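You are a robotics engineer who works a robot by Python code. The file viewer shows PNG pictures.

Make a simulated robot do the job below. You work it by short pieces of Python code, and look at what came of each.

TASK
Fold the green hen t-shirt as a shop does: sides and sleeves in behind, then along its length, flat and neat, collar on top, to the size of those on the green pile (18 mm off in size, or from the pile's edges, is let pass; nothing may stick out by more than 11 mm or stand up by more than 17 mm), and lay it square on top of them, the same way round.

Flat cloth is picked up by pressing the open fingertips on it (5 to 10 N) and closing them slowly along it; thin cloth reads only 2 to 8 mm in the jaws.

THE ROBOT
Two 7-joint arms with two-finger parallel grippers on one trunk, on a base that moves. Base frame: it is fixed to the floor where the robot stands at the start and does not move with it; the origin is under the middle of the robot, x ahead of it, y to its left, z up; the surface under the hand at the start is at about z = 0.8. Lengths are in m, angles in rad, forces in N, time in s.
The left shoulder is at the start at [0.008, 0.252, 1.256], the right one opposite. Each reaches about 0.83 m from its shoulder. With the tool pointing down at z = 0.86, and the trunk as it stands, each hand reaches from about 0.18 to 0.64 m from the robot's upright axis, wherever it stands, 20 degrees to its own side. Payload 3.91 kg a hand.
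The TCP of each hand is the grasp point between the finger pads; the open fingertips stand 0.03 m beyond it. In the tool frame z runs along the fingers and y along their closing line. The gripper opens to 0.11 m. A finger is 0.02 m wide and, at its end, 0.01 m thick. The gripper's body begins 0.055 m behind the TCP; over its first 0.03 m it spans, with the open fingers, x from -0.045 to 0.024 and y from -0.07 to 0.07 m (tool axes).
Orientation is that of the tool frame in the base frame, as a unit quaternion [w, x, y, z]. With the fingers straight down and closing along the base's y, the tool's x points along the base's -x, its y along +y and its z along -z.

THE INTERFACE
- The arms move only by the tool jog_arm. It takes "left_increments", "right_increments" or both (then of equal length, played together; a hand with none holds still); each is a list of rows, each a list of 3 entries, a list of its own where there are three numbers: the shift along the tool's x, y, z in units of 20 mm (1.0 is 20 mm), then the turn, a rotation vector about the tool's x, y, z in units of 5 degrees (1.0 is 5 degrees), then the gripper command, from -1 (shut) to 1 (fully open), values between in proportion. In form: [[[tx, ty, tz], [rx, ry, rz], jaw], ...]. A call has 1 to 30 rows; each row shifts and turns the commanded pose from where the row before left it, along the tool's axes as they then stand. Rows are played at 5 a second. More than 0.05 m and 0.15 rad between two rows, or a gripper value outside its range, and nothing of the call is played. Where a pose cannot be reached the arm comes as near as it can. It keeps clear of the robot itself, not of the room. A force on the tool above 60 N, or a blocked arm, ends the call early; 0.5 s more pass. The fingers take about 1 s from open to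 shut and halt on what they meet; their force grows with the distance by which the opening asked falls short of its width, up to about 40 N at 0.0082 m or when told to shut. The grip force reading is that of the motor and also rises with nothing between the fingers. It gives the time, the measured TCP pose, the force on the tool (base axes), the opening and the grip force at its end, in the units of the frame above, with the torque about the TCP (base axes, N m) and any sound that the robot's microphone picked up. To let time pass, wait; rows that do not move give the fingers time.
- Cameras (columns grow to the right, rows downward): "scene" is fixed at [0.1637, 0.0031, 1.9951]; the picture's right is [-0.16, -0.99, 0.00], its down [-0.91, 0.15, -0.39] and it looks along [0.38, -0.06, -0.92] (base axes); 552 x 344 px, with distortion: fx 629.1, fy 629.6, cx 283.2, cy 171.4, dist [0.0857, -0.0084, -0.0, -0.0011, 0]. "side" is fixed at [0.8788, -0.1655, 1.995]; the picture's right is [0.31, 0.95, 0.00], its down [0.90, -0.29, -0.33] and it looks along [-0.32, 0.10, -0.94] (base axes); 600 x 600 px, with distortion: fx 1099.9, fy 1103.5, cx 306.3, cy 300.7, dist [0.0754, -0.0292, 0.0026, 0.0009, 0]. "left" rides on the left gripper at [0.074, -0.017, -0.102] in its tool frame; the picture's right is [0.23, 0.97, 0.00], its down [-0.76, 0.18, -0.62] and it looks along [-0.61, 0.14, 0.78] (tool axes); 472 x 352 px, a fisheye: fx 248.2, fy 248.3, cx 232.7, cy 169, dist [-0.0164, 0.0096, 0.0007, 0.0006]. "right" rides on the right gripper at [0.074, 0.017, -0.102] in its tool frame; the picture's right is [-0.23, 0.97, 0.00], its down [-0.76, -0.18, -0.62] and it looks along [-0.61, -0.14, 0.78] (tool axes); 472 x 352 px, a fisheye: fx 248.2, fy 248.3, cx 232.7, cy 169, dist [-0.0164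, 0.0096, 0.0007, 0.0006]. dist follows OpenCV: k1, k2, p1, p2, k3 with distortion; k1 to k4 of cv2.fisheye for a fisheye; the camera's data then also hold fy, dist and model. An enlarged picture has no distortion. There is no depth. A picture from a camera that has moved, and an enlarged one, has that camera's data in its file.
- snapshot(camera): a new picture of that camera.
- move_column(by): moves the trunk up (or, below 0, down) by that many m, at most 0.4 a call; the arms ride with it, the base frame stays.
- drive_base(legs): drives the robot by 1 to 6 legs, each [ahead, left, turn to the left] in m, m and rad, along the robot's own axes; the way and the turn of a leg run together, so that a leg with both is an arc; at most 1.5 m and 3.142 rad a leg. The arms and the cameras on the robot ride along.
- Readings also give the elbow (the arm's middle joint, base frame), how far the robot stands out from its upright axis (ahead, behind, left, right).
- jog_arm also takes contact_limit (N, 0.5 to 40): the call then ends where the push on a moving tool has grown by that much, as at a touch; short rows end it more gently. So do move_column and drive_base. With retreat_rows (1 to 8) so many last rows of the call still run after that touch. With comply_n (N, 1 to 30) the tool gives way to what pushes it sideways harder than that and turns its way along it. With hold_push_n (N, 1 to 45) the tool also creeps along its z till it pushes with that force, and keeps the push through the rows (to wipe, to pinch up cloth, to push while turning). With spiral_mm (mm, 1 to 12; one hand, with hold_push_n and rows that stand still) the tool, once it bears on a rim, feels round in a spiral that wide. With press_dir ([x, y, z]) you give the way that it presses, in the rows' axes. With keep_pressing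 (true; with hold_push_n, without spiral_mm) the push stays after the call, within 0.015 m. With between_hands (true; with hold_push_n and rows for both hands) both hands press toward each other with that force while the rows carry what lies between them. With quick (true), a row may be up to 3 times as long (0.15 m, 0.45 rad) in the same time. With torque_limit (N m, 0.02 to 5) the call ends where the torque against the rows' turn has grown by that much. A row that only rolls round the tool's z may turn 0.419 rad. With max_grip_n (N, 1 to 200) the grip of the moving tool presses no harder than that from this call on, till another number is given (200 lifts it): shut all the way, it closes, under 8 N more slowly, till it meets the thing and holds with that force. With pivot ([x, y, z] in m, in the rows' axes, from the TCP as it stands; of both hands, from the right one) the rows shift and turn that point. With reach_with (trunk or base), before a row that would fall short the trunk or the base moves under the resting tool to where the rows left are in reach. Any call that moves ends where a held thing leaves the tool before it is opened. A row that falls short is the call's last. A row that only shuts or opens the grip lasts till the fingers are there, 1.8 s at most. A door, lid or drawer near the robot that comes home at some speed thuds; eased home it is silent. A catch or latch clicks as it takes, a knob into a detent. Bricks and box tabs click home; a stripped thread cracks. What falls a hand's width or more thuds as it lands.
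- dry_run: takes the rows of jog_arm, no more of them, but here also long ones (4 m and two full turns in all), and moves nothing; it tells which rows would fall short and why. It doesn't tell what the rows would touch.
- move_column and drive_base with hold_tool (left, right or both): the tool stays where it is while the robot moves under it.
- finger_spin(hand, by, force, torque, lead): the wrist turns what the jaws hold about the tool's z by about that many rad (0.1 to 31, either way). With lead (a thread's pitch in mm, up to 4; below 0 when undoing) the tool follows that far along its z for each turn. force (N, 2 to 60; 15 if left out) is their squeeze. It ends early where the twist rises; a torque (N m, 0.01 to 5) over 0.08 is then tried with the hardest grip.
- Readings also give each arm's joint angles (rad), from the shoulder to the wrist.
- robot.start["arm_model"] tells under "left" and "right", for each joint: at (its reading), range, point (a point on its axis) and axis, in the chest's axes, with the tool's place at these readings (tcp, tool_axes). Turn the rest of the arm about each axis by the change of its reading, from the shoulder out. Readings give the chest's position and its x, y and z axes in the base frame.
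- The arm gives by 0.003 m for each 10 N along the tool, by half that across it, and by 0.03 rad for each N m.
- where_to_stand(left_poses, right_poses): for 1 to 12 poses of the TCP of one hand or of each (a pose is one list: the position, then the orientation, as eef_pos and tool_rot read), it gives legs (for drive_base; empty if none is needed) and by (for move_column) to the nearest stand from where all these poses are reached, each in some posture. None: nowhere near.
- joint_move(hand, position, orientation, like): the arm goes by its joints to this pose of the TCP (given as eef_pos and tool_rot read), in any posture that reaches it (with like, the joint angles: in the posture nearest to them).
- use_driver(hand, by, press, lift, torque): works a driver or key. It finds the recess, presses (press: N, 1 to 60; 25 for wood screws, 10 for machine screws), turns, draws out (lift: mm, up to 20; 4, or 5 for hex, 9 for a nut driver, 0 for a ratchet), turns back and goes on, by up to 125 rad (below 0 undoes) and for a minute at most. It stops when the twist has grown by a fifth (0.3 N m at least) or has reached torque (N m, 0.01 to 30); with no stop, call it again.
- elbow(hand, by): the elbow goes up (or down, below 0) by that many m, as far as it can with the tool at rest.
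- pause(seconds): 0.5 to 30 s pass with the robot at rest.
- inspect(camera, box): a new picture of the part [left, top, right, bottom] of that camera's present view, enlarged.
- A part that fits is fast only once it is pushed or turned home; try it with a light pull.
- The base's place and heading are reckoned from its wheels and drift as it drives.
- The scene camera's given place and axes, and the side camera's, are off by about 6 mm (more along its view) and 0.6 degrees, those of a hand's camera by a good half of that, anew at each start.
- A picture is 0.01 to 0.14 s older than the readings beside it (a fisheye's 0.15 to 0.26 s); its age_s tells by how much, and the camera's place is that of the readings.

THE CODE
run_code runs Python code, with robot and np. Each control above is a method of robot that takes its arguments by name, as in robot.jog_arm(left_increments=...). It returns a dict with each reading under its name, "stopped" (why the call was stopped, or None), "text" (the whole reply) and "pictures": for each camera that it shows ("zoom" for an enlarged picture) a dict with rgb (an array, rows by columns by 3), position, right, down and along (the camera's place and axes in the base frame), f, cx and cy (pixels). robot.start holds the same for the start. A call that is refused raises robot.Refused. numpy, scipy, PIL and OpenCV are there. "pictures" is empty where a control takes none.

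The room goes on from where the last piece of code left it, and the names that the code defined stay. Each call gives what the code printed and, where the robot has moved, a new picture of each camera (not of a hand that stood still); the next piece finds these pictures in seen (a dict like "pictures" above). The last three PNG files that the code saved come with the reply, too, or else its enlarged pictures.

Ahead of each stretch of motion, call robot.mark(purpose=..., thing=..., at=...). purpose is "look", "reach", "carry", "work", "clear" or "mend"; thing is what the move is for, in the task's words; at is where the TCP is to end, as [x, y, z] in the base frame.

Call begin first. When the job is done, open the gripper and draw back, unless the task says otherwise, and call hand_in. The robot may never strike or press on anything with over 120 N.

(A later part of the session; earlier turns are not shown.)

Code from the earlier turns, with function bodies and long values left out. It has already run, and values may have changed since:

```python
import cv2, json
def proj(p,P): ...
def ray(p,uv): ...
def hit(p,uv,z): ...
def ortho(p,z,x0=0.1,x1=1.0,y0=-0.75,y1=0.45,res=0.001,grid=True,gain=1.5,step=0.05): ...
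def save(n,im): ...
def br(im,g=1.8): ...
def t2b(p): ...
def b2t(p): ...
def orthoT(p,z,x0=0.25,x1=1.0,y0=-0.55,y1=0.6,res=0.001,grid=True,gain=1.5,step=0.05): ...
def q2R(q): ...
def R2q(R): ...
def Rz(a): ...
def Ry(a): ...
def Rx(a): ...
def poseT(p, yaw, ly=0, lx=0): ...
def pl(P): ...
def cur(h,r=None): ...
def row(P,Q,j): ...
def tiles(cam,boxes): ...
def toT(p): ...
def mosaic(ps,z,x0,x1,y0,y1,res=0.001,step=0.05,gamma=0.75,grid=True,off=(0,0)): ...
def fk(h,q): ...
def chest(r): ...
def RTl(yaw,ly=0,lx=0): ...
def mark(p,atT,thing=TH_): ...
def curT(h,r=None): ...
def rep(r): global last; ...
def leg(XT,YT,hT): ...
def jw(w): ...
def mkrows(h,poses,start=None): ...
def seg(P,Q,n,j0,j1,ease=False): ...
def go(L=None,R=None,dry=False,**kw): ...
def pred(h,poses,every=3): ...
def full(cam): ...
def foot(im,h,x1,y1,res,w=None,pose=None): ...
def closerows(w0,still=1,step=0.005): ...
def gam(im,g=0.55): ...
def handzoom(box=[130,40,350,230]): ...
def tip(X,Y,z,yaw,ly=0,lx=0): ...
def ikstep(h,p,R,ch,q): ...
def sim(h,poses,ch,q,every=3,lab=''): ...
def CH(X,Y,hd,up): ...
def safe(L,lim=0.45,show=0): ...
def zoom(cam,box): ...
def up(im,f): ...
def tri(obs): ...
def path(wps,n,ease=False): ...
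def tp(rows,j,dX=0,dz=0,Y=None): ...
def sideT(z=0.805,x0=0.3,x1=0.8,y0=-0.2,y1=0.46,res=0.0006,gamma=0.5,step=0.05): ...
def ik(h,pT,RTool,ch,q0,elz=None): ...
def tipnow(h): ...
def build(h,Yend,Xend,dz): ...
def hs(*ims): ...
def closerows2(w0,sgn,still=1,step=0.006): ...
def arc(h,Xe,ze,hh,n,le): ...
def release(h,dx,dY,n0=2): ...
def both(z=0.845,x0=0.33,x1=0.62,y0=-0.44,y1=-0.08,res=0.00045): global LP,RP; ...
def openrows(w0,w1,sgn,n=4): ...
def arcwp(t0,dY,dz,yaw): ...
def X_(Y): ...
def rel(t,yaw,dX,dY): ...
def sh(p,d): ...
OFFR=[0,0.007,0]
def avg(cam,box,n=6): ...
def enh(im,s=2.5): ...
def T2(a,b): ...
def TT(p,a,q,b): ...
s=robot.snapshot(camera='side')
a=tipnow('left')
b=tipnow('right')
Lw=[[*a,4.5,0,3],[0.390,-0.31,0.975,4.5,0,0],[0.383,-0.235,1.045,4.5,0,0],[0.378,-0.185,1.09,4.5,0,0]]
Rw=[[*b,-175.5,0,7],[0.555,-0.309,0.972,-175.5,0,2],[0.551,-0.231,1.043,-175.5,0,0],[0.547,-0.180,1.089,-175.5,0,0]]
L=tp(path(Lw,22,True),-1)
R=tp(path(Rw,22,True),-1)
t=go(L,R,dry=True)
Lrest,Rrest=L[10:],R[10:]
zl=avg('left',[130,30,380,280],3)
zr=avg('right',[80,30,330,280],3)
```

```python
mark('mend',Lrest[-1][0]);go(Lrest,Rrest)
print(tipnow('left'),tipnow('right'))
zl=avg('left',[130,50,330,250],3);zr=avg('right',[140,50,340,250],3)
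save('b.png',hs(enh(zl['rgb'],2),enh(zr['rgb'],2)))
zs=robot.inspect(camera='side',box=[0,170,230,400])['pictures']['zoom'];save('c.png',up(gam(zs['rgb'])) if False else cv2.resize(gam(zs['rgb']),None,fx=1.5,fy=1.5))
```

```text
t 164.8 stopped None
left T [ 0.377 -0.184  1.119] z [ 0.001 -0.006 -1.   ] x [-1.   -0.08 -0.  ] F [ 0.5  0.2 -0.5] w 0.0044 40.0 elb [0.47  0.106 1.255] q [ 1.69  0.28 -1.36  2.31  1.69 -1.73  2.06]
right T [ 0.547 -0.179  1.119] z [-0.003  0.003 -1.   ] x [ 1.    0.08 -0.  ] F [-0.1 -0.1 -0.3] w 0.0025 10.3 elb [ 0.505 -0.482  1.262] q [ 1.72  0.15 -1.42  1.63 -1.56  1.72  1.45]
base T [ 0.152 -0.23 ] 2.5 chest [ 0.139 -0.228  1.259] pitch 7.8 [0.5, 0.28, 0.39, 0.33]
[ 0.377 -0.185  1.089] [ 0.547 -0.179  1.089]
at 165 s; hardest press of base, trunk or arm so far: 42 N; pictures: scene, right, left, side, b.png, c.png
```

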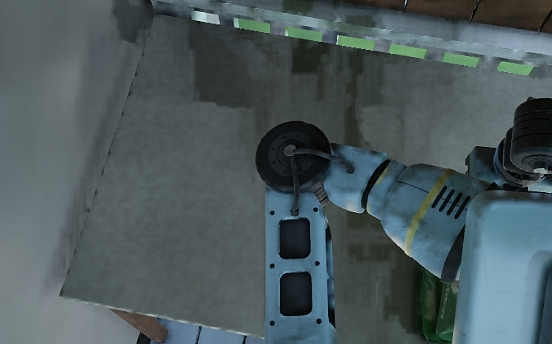

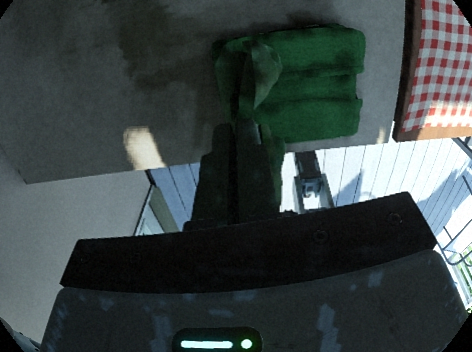

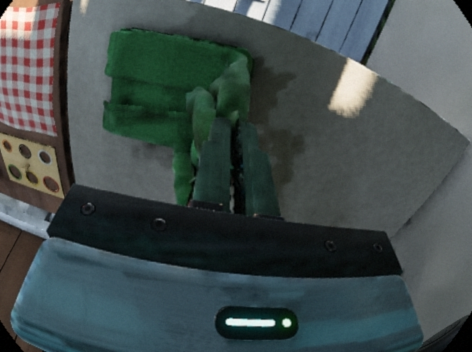

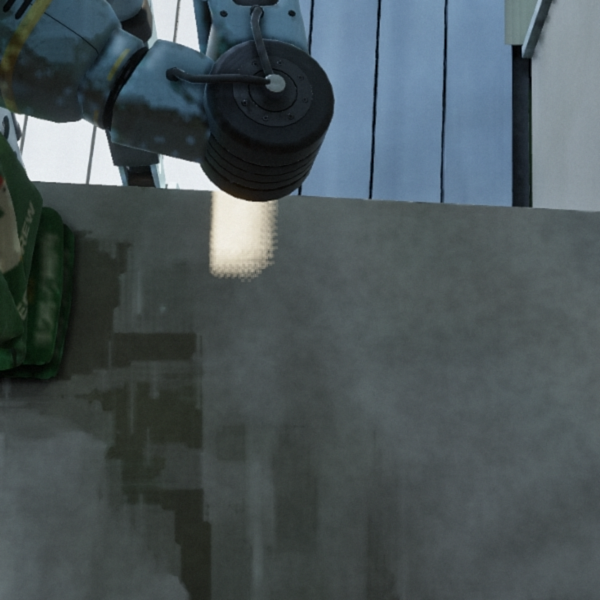

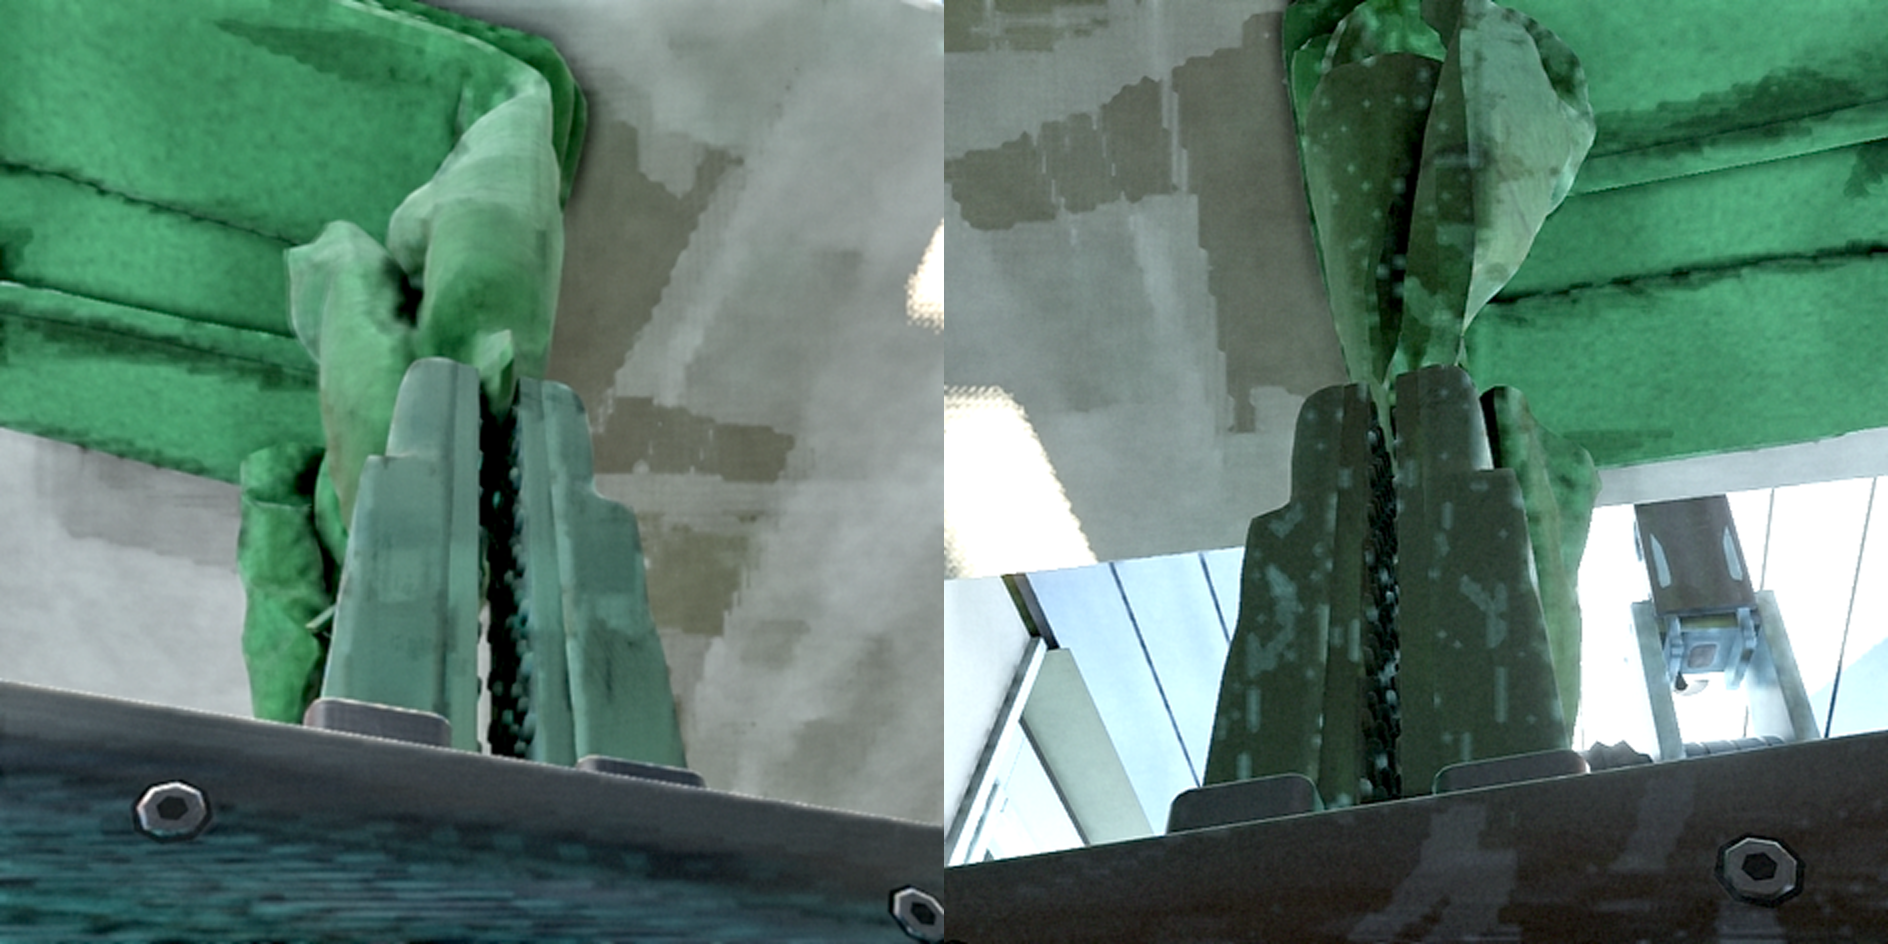

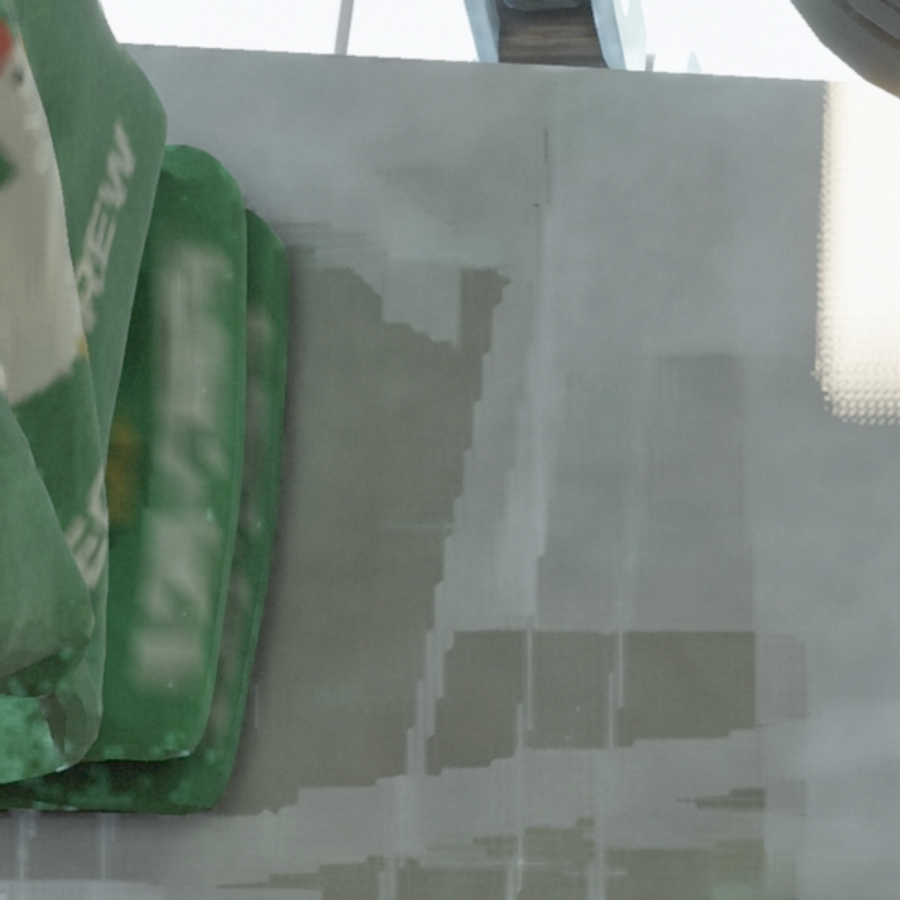

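```python
a=tipnow('left');b=tipnow('right')
Lw=[[*a,4.5,0,0],[0.374,-0.145,1.078,4.5,0,0],[0.371,-0.118,1.052,4.5,0,0]]
Rw=[[*b,-175.5,0,0],[0.545,-0.139,1.078,-175.5,0,0],[0.543,-0.112,1.052,-175.5,0,0]]
L=tp(path(Lw,9,True),-1);R=tp(path(Rw,9,True),-1)
t=go(L,R,dry=True)
if t.startswith('every') and safe(L):
    mark('mend',L[-1][0]);go(L,R)
    print(tipnow('left'),tipnow('right'))
    zl=avg('left',[90,20,300,230],3);zr=avg('right',[170,10,380,220],3)
    save('b.png',hs(enh(zl['rgb'],2),enh(zr['rgb'],2)))
    zs=robot.inspect(camera='side',box=[0,120,280,400])['pictures']['zoom'];save('c.png',cv2.resize(gam(zs['rgb']),None,fx=1.5,fy=1.5))
```

```text
DRY: every row is in reach
left elbow max Y 0.18 min z 1.234 q end [ 1.63  0.52 -1.43  2.48  1.6  -1.69  1.98]
t 167.5 stopped None
left T [ 0.37  -0.119  1.082] z [ 0.001  0.004 -1.   ] x [-1.   -0.08 -0.  ] F [ 0.7 -0.1 -0.3] w 0.0044 39.9 elb [0.442 0.179 1.246] q [ 1.67  0.52 -1.47  2.48  1.61 -1.66  1.99]
right T [ 0.544 -0.112  1.082] z [ 0.001 -0.006 -1.   ] x [1.   0.08 0.  ] F [ 0.  -0.3  0. ] w 0.0025 10.6 elb [ 0.499 -0.415  1.248] q [ 1.68 -0.05 -1.48  1.42 -1.62  1.66  1.44]
base T [ 0.152 -0.23 ] 2.5 chest [ 0.139 -0.228  1.26 ] pitch 7.7 [0.49, 0.28, 0.46, 0.31]
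[ 0.371 -0.118  1.052] [ 0.544 -0.112  1.052]
at 168 s; hardest press of base, trunk or arm so far: 42 N; pictures: scene, right, left, side, b.png, c.png
```

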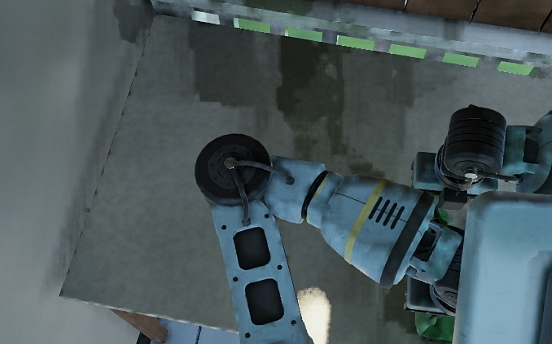

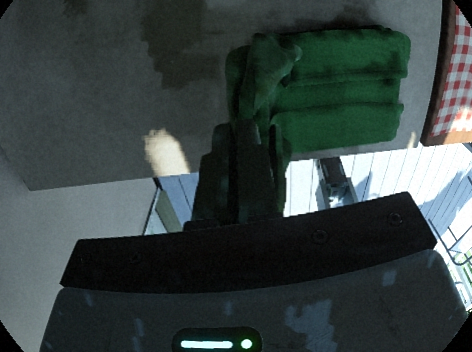

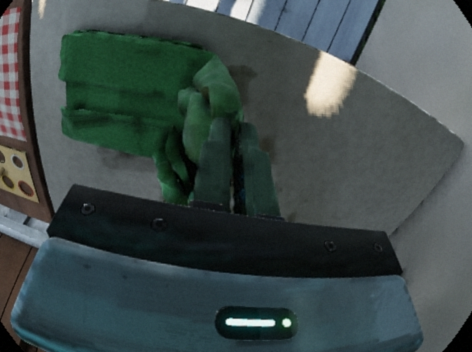

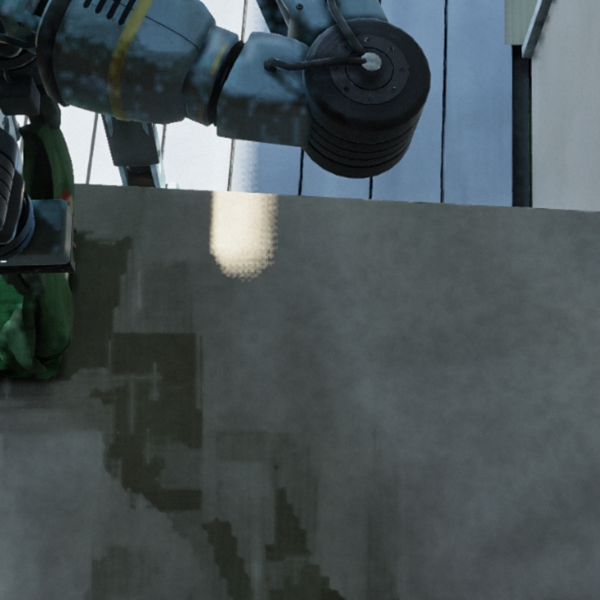

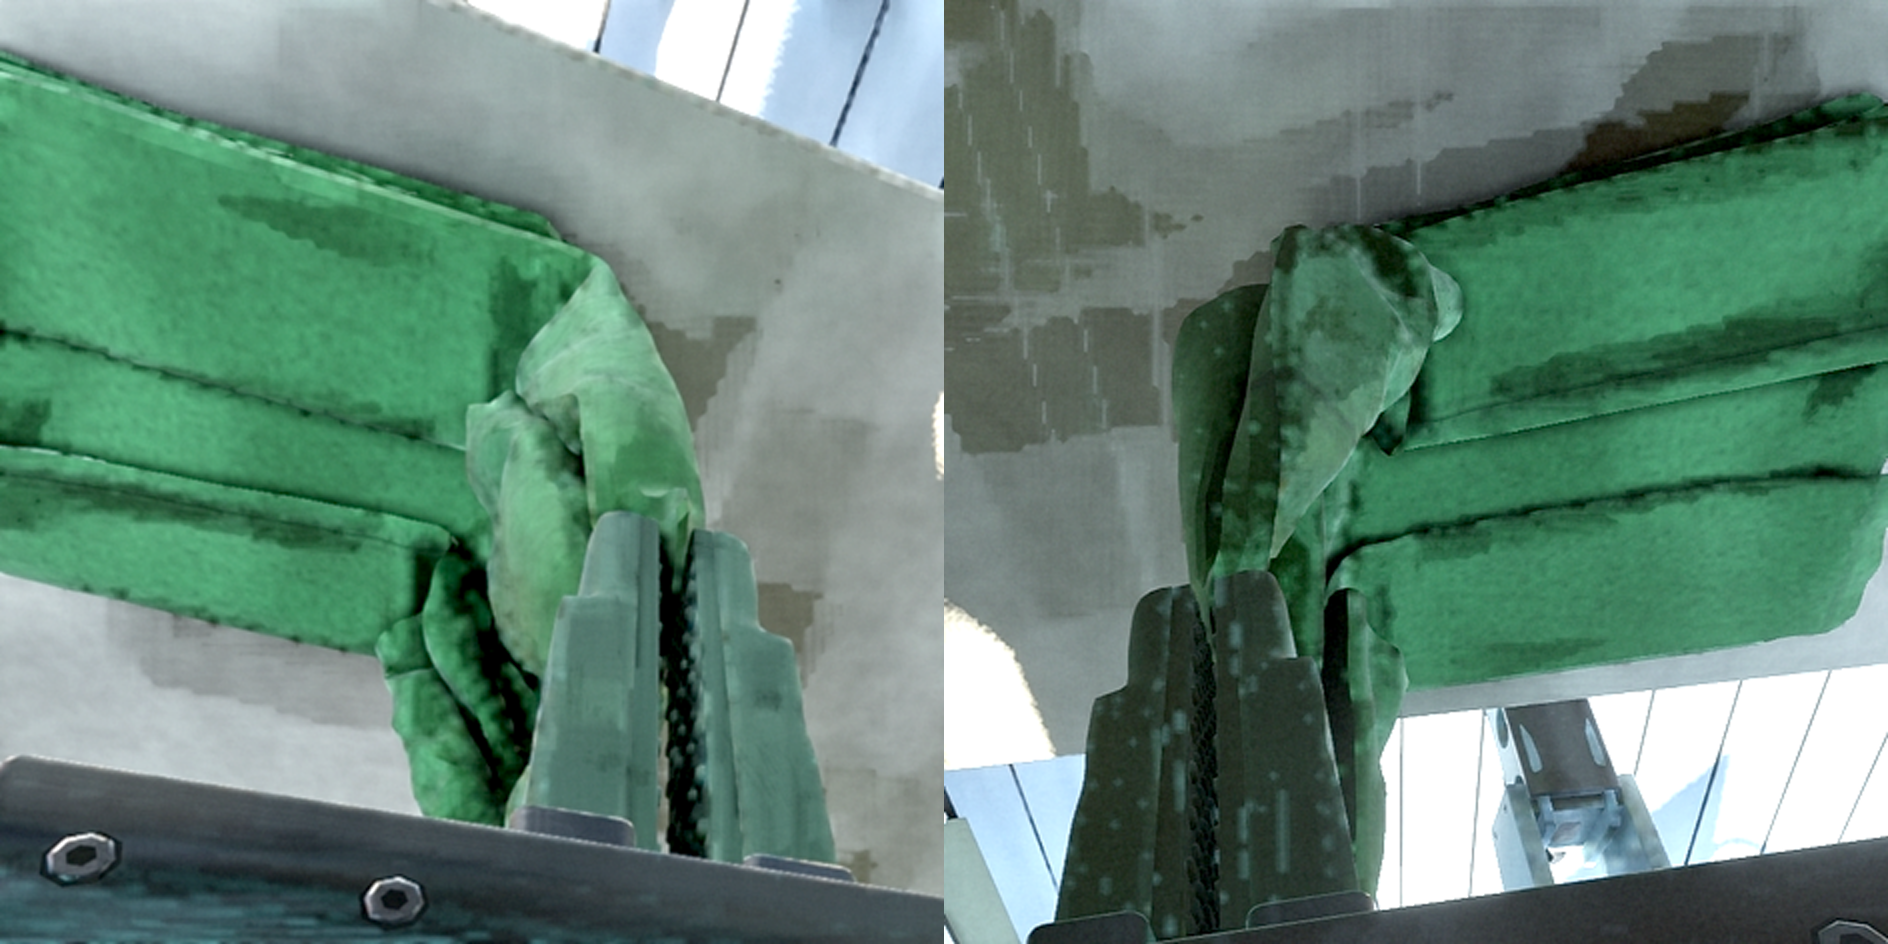

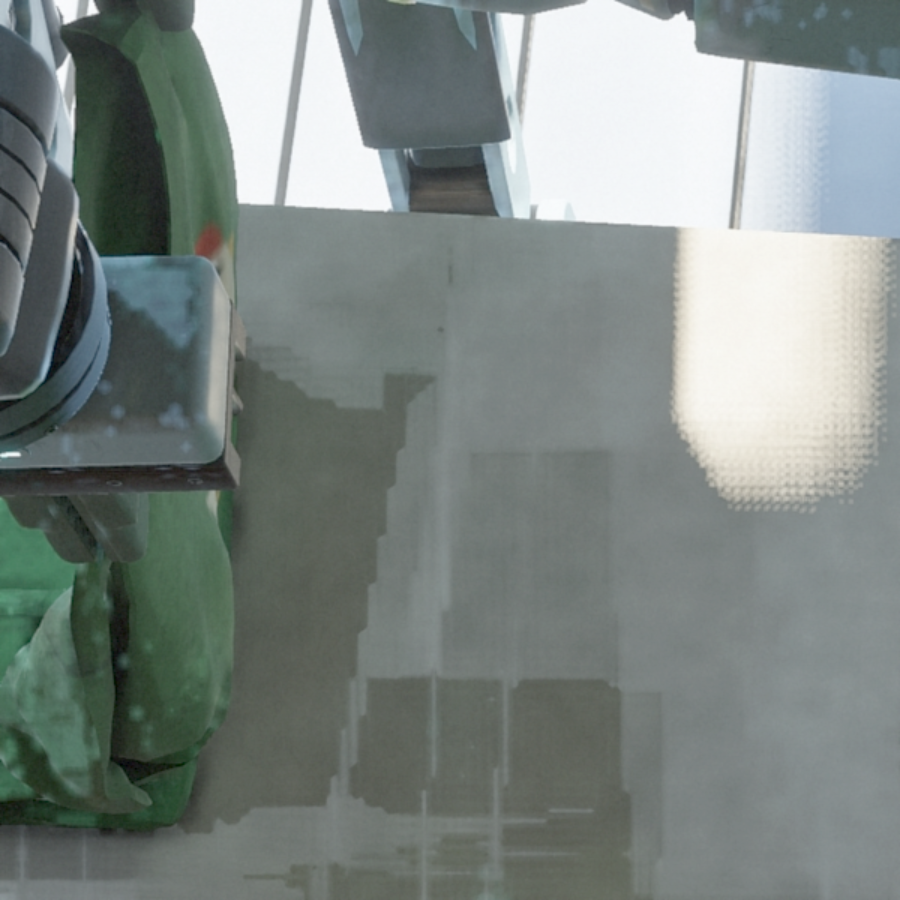

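```python
zl=avg('left',[140,50,290,215],6);zr=avg('right',[205,20,325,140],8)
zs=avg('side',[0,255,130,385],6)
save('a.png',enh(zl['rgb'],2.5));save('b.png',enh(zr['rgb'],2.5));save('c.png',enh(zs['rgb'],1.9))
```

```text
at 168 s; hardest press of base, trunk or arm so far: 42 N; pictures: a.png, b.png, c.png
```

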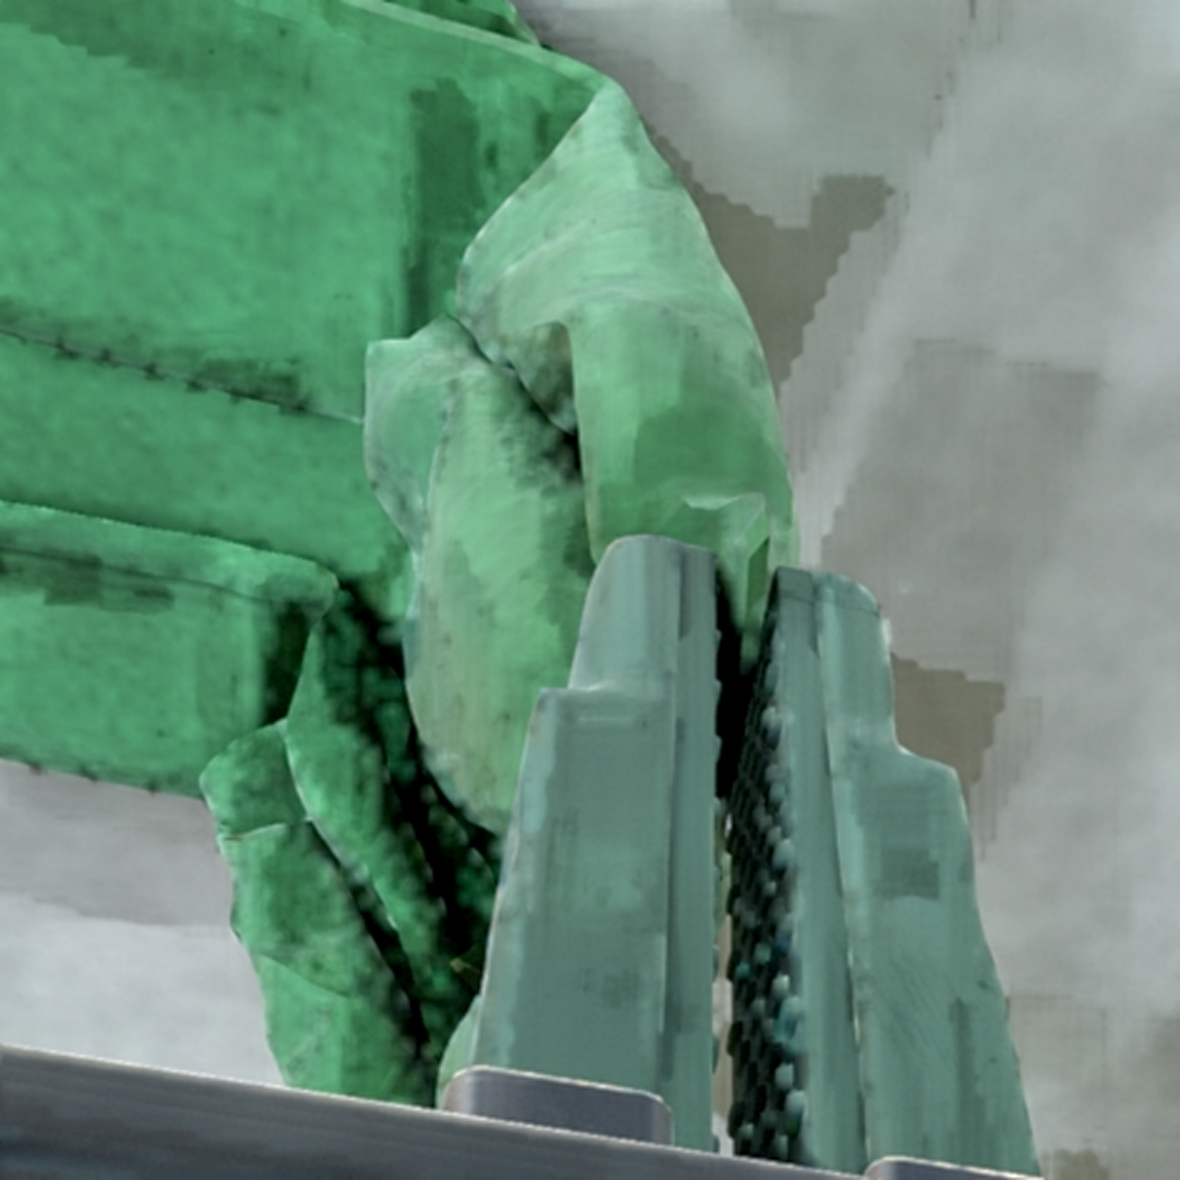

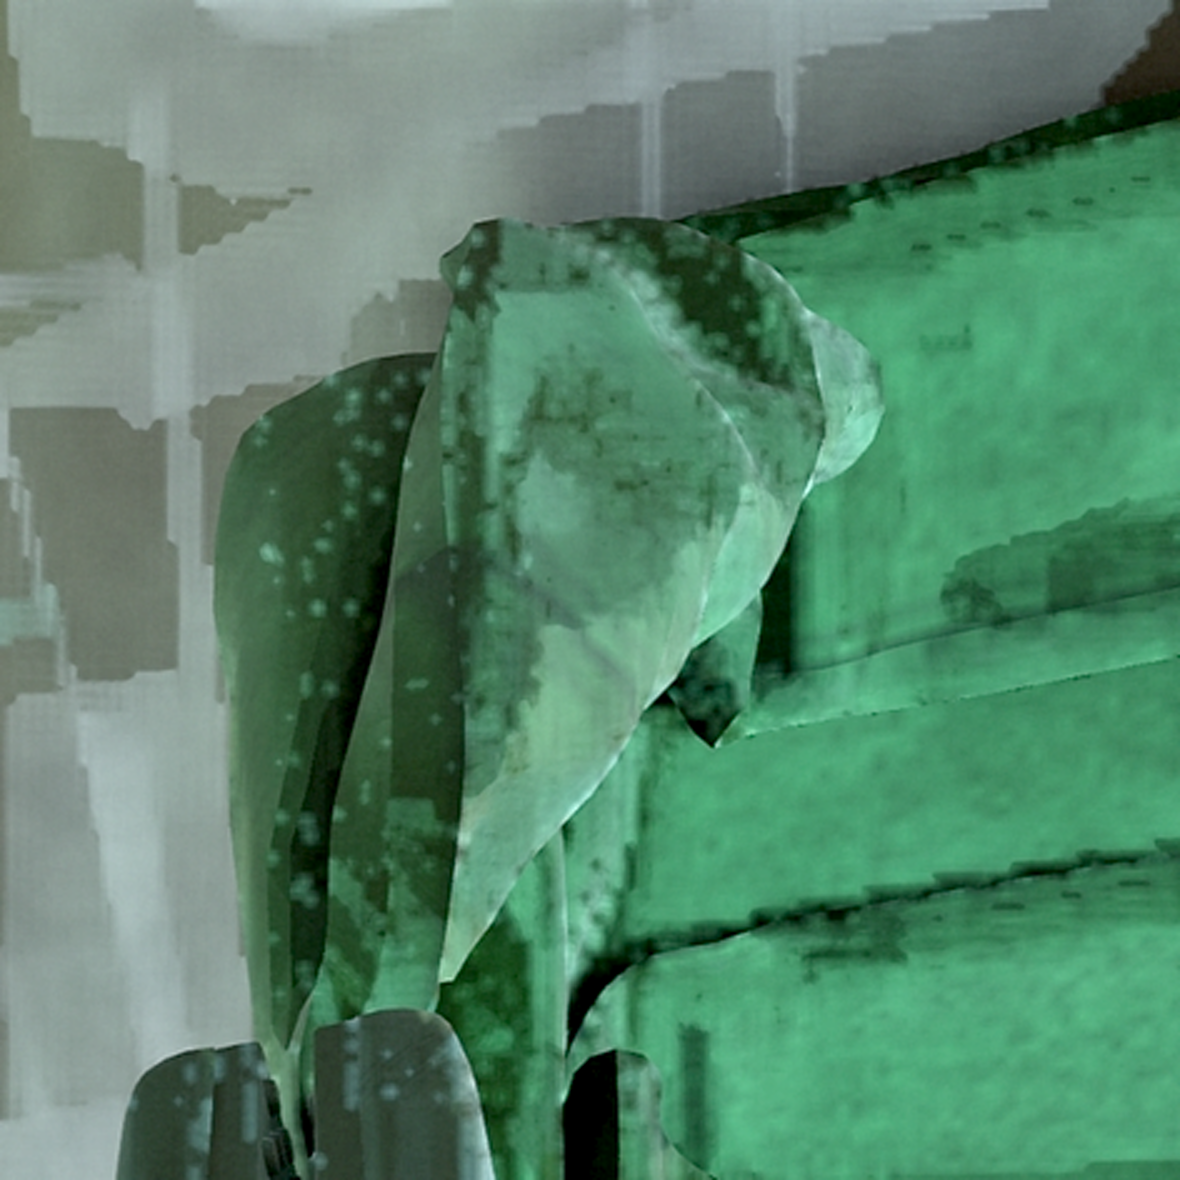

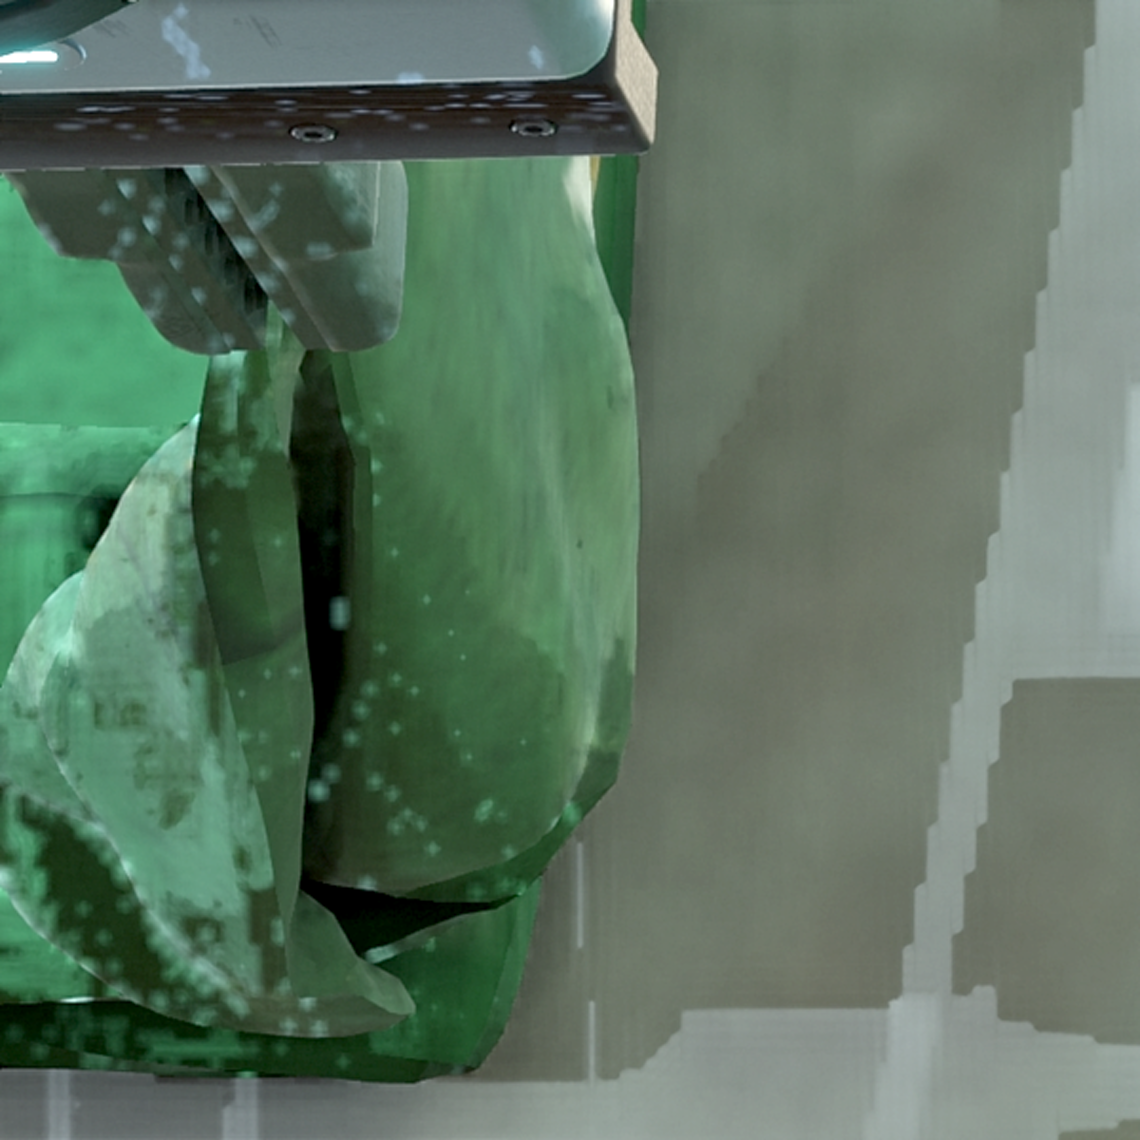

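```python
ZR=sh(zr,OFFR);ZS=sh(zs,[0,-0.006,0])
def RS(a,b):return tri([(ZR,np.array(a)/2.5),(ZS,np.array(b)/1.9)])
def LR(a,b):return tri([(zl,np.array(a)/2.5),(ZR,np.array(b)/2.5)])
print('grip',RS((295,1040),(285,350)))
print('sleeve tip',RS((443,265),(413,1008)),RS((490,222),(413,1008)))
print('sleeve outer',RS((640,218),(290,1035)),RS((640,218),(200,1020)))
print('seam',RS((455,548),(222,662)),RS((395,575),(300,635)))
print('shoulder pt',RS((447,982),(197,418)))
print('front lobe',RS((420,355),(400,892)),RS((240,435),(590,750)))
print('back corner',LR((203,780),(882,400)),LR((222,838),(822,400)))
print('flap end',LR((335,585),(715,745)))
print('near sleeve tip (ray z .9,.92,.94)')
for z in(0.88,0.9,0.92,0.94,0.96):
    d=ray(zl,[np.array((368,345))/2.5])[0];o=np.array(zl['position']);print(b2t(o+d*(z-o[2])/d[2]).round(3))
```

```text
grip (array([ 0.559, -0.108,  1.071]), [0.0008, 0.0008])
sleeve tip (array([ 0.574, -0.135,  0.878]), [0.0016, 0.0016]) (array([ 0.573, -0.141,  0.863]), [0.0022, 0.0022])
sleeve outer (array([ 0.564, -0.169,  0.812]), [0.0022, 0.0022]) (array([ 0.573, -0.164,  0.861]), [0.0014, 0.0014])
seam (array([ 0.574, -0.125,  1.016]), [0.0019, 0.0019]) (array([ 0.569, -0.12 ,  1.006]), [0.0007, 0.0007])
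shoulder pt (array([ 0.565, -0.117,  1.073]), [0.0034, 0.0034])
front lobe (array([ 0.57 , -0.129,  0.915]), [0.0016, 0.0016]) (array([ 0.565, -0.104,  0.941]), [0.0037, 0.0037])
back corner (array([ 0.546, -0.194,  0.875]), [0.0009, 0.0009]) (array([ 0.55 , -0.184,  0.889]), [0.0007, 0.0007])
flap end (array([ 0.493, -0.173,  0.86 ]), [0.0002, 0.0002])
near sleeve tip (ray z .9,.92,.94)
[ 0.427 -0.174  0.88 ]
[ 0.418 -0.172  0.9  ]
[ 0.41  -0.169  0.92 ]
[ 0.401 -0.167  0.94 ]
[ 0.393 -0.165  0.96 ]
at 168 s; hardest press of base, trunk or arm so far: 42 N; pictures: none, as the robot has not moved
```

```python
a=tipnow('left');b=tipnow('right')
Lw=[[*a,4.5,0,0],[0.368,-0.128,1.063,4.5,0,0],[0.364,-0.145,1.066,4.5,0,0]]
Rw=[[*b,-175.5,0,0],[0.535,-0.122,1.066,-175.5,4,0],[0.513,-0.140,1.068,-175.5,10,0]]
L=tp(path(Lw,7,True),-1);R=tp(path(Rw,7,True),-1)
t=go(L,R,dry=True)
if t.startswith('every'):
    mark('mend',L[-1][0]);go(L,R)
    print(tipnow('left'),tipnow('right'))
    zl=avg('left',[140,50,290,215],4);zr=avg('right',[190,10,330,150],6)
    zs=avg('side',[0,255,130,385],4)
    save('a.png',enh(zl['rgb'],2));save('b.png',enh(zr['rgb'],2));save('c.png',enh(zs['rgb'],1.5))
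```

```text
DRY: every row is in reach
t 169.7 stopped None
left T [ 0.364 -0.144  1.096] z [ 0.003 -0.003 -1.   ] x [-1.   -0.08 -0.  ] F [ 0.2 -0.  -0.1] w 0.0044 39.5 elb [0.456 0.149 1.256] q [ 1.7   0.42 -1.44  2.44  1.66 -1.66  2.06]
right T [ 0.518 -0.141  1.097] z [-0.171 -0.004 -0.985] x [ 0.98  0.08 -0.17] F [ 0.1  0.1 -0.1] w 0.0025 10.5 elb [ 0.502 -0.441  1.241] q [ 1.65  0.03 -1.42  1.5  -1.47  1.73  1.46]
base T [ 0.152 -0.23 ] 2.5 chest [ 0.139 -0.228  1.259] pitch 7.7 [0.49, 0.28, 0.43, 0.31]
[ 0.365 -0.144  1.066] [ 0.513 -0.141  1.067]
at 170 s; hardest press of base, trunk or arm so far: 42 N; pictures: scene, right, left, side, a.png, b.png, c.png
```

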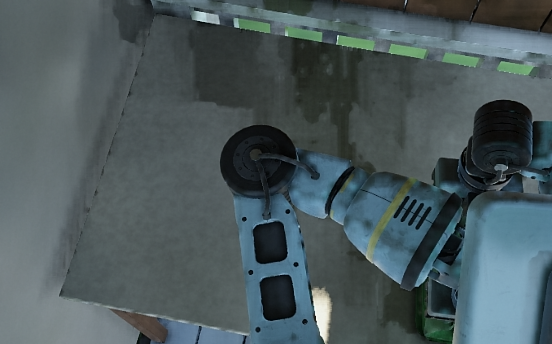

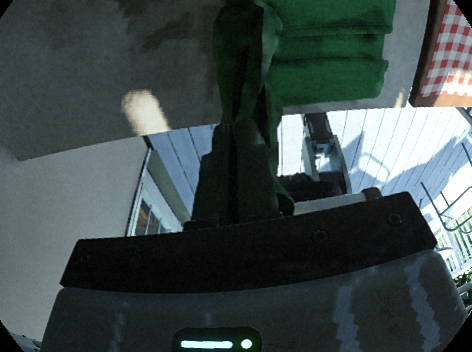

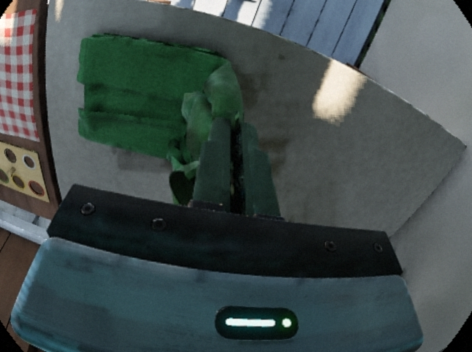

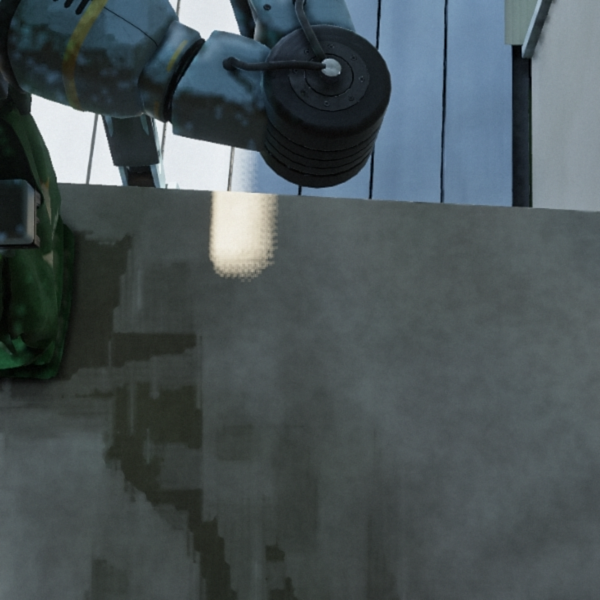

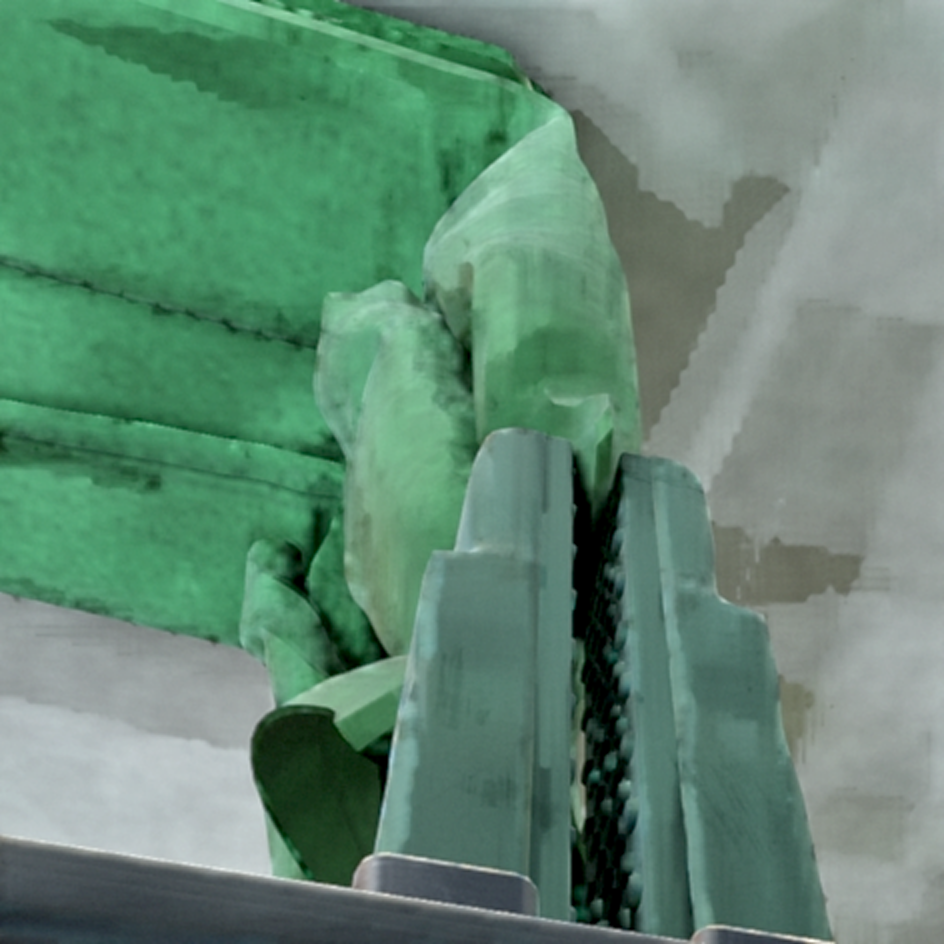

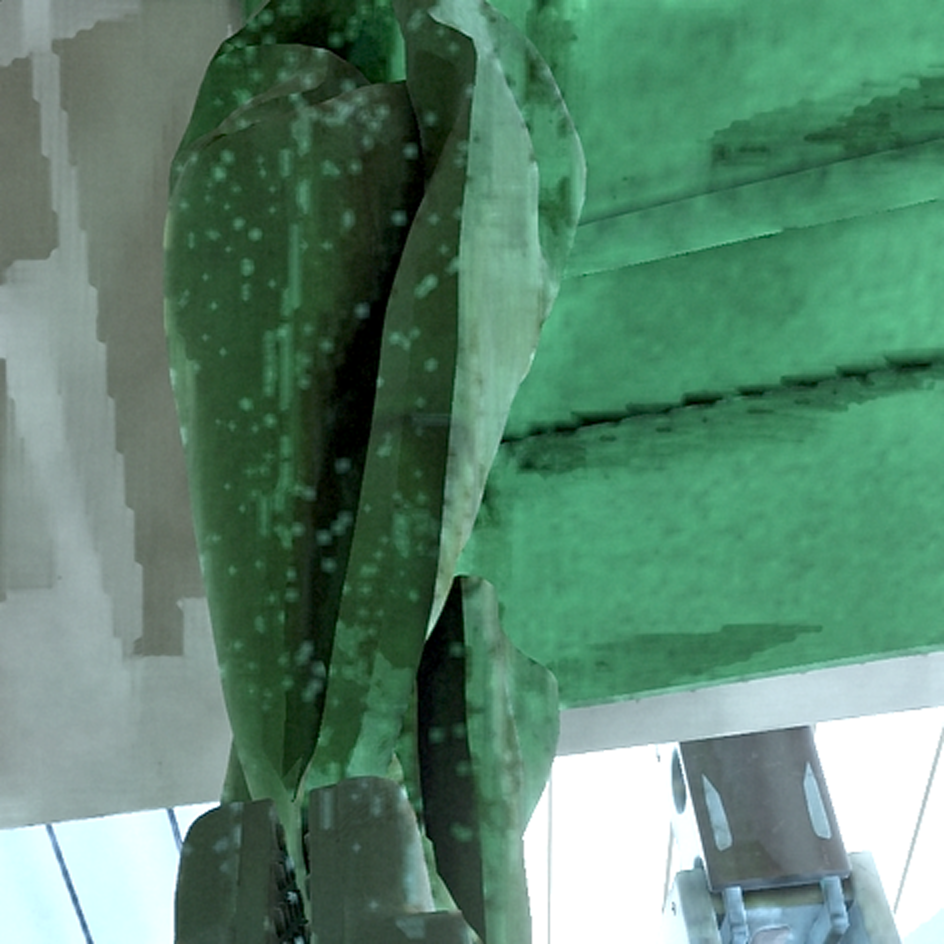

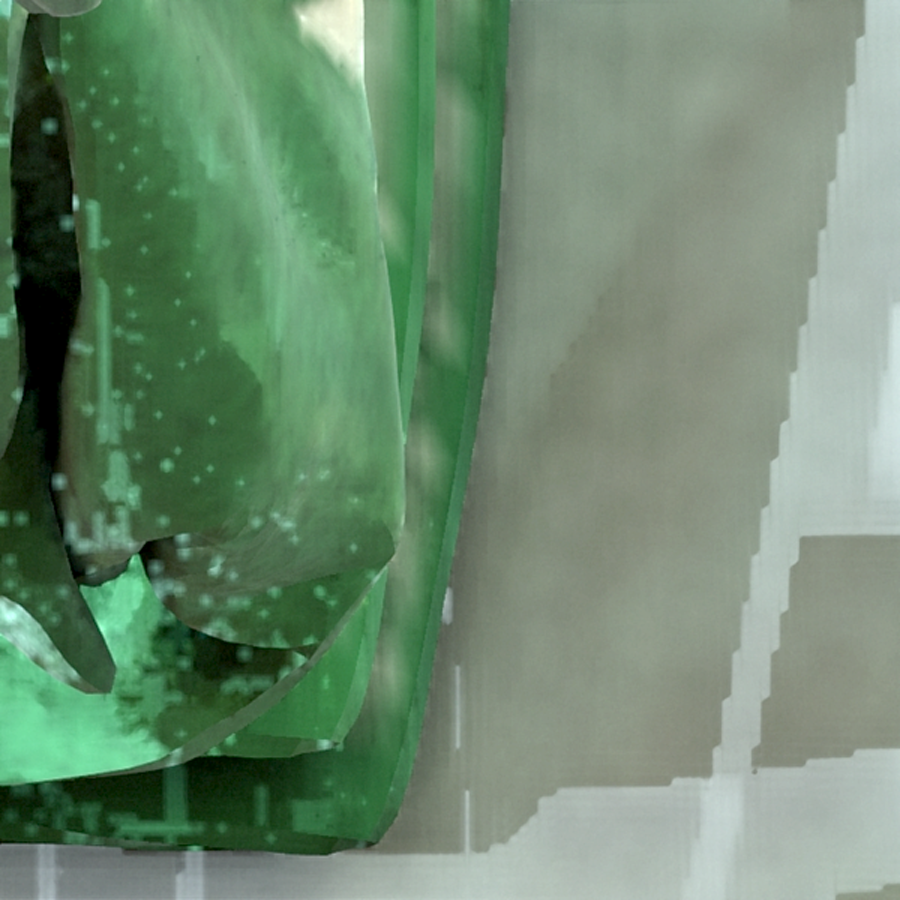

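```python
a=tipnow('left');b=tipnow('right')
Lw=[[*a,4.5,0,0],[0.362,-0.172,1.03,4.5,0,0],[0.372,-0.220,0.98,4.5,0,1],[0.385,-0.272,0.93,4.5,0,3]]
Rw=[[*b,-175.5,10,0],[0.517,-0.168,1.028,-175.5,9,0],[0.538,-0.216,0.977,-175.5,4,3],[0.555,-0.268,0.926,-175.5,0,7]]
L=tp(path(Lw,20,True),-1);R=tp(path(Rw,20,True),-1)
t=go(L,R,dry=True)
if t.startswith('every'):
    mark('mend',L[-1][0]);go(L,R)
    print(tipnow('left'),tipnow('right'))
    zl=avg('left',[140,20,400,280],3);zr=avg('right',[80,20,340,280],4)
    save('a.png',hs(enh(zl['rgb'],2),enh(zr['rgb'],2)))
    save('b.png',sideT(z=0.86,x0=0.32,x1=0.62,y0=-0.2,y1=0.0,res=0.0004,step=0.02))
```

```text
DRY: every row is in reach
t 174.4 stopped None
left T [ 0.385 -0.274  0.96 ] z [-0.008  0.055 -0.998] x [-1.   -0.08  0.  ] F [ 0.4 -0.2  0.2] w 0.0044 39.8 elb [0.47  0.012 1.174] q [ 1.48  0.   -1.73  1.96  1.32 -1.57  2.02]
right T [ 0.555 -0.271  0.955] z [-0.005  0.124 -0.992] x [1.   0.08 0.  ] F [ 0.1 -0.4 -0.1] w 0.0025 10.3 elb [ 0.473 -0.591  1.168] q [ 1.42  0.48 -1.56  1.82 -1.82  1.4   1.31]
base T [ 0.152 -0.23 ] 2.5 chest [ 0.139 -0.228  1.259] pitch 7.7 [0.5, 0.28, 0.31, 0.44]
[ 0.384 -0.272  0.93 ] [ 0.555 -0.267  0.926]
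at 174 s; hardest press of base, trunk or arm so far: 42 N; pictures: scene, right, left, side, a.png, b.png
```

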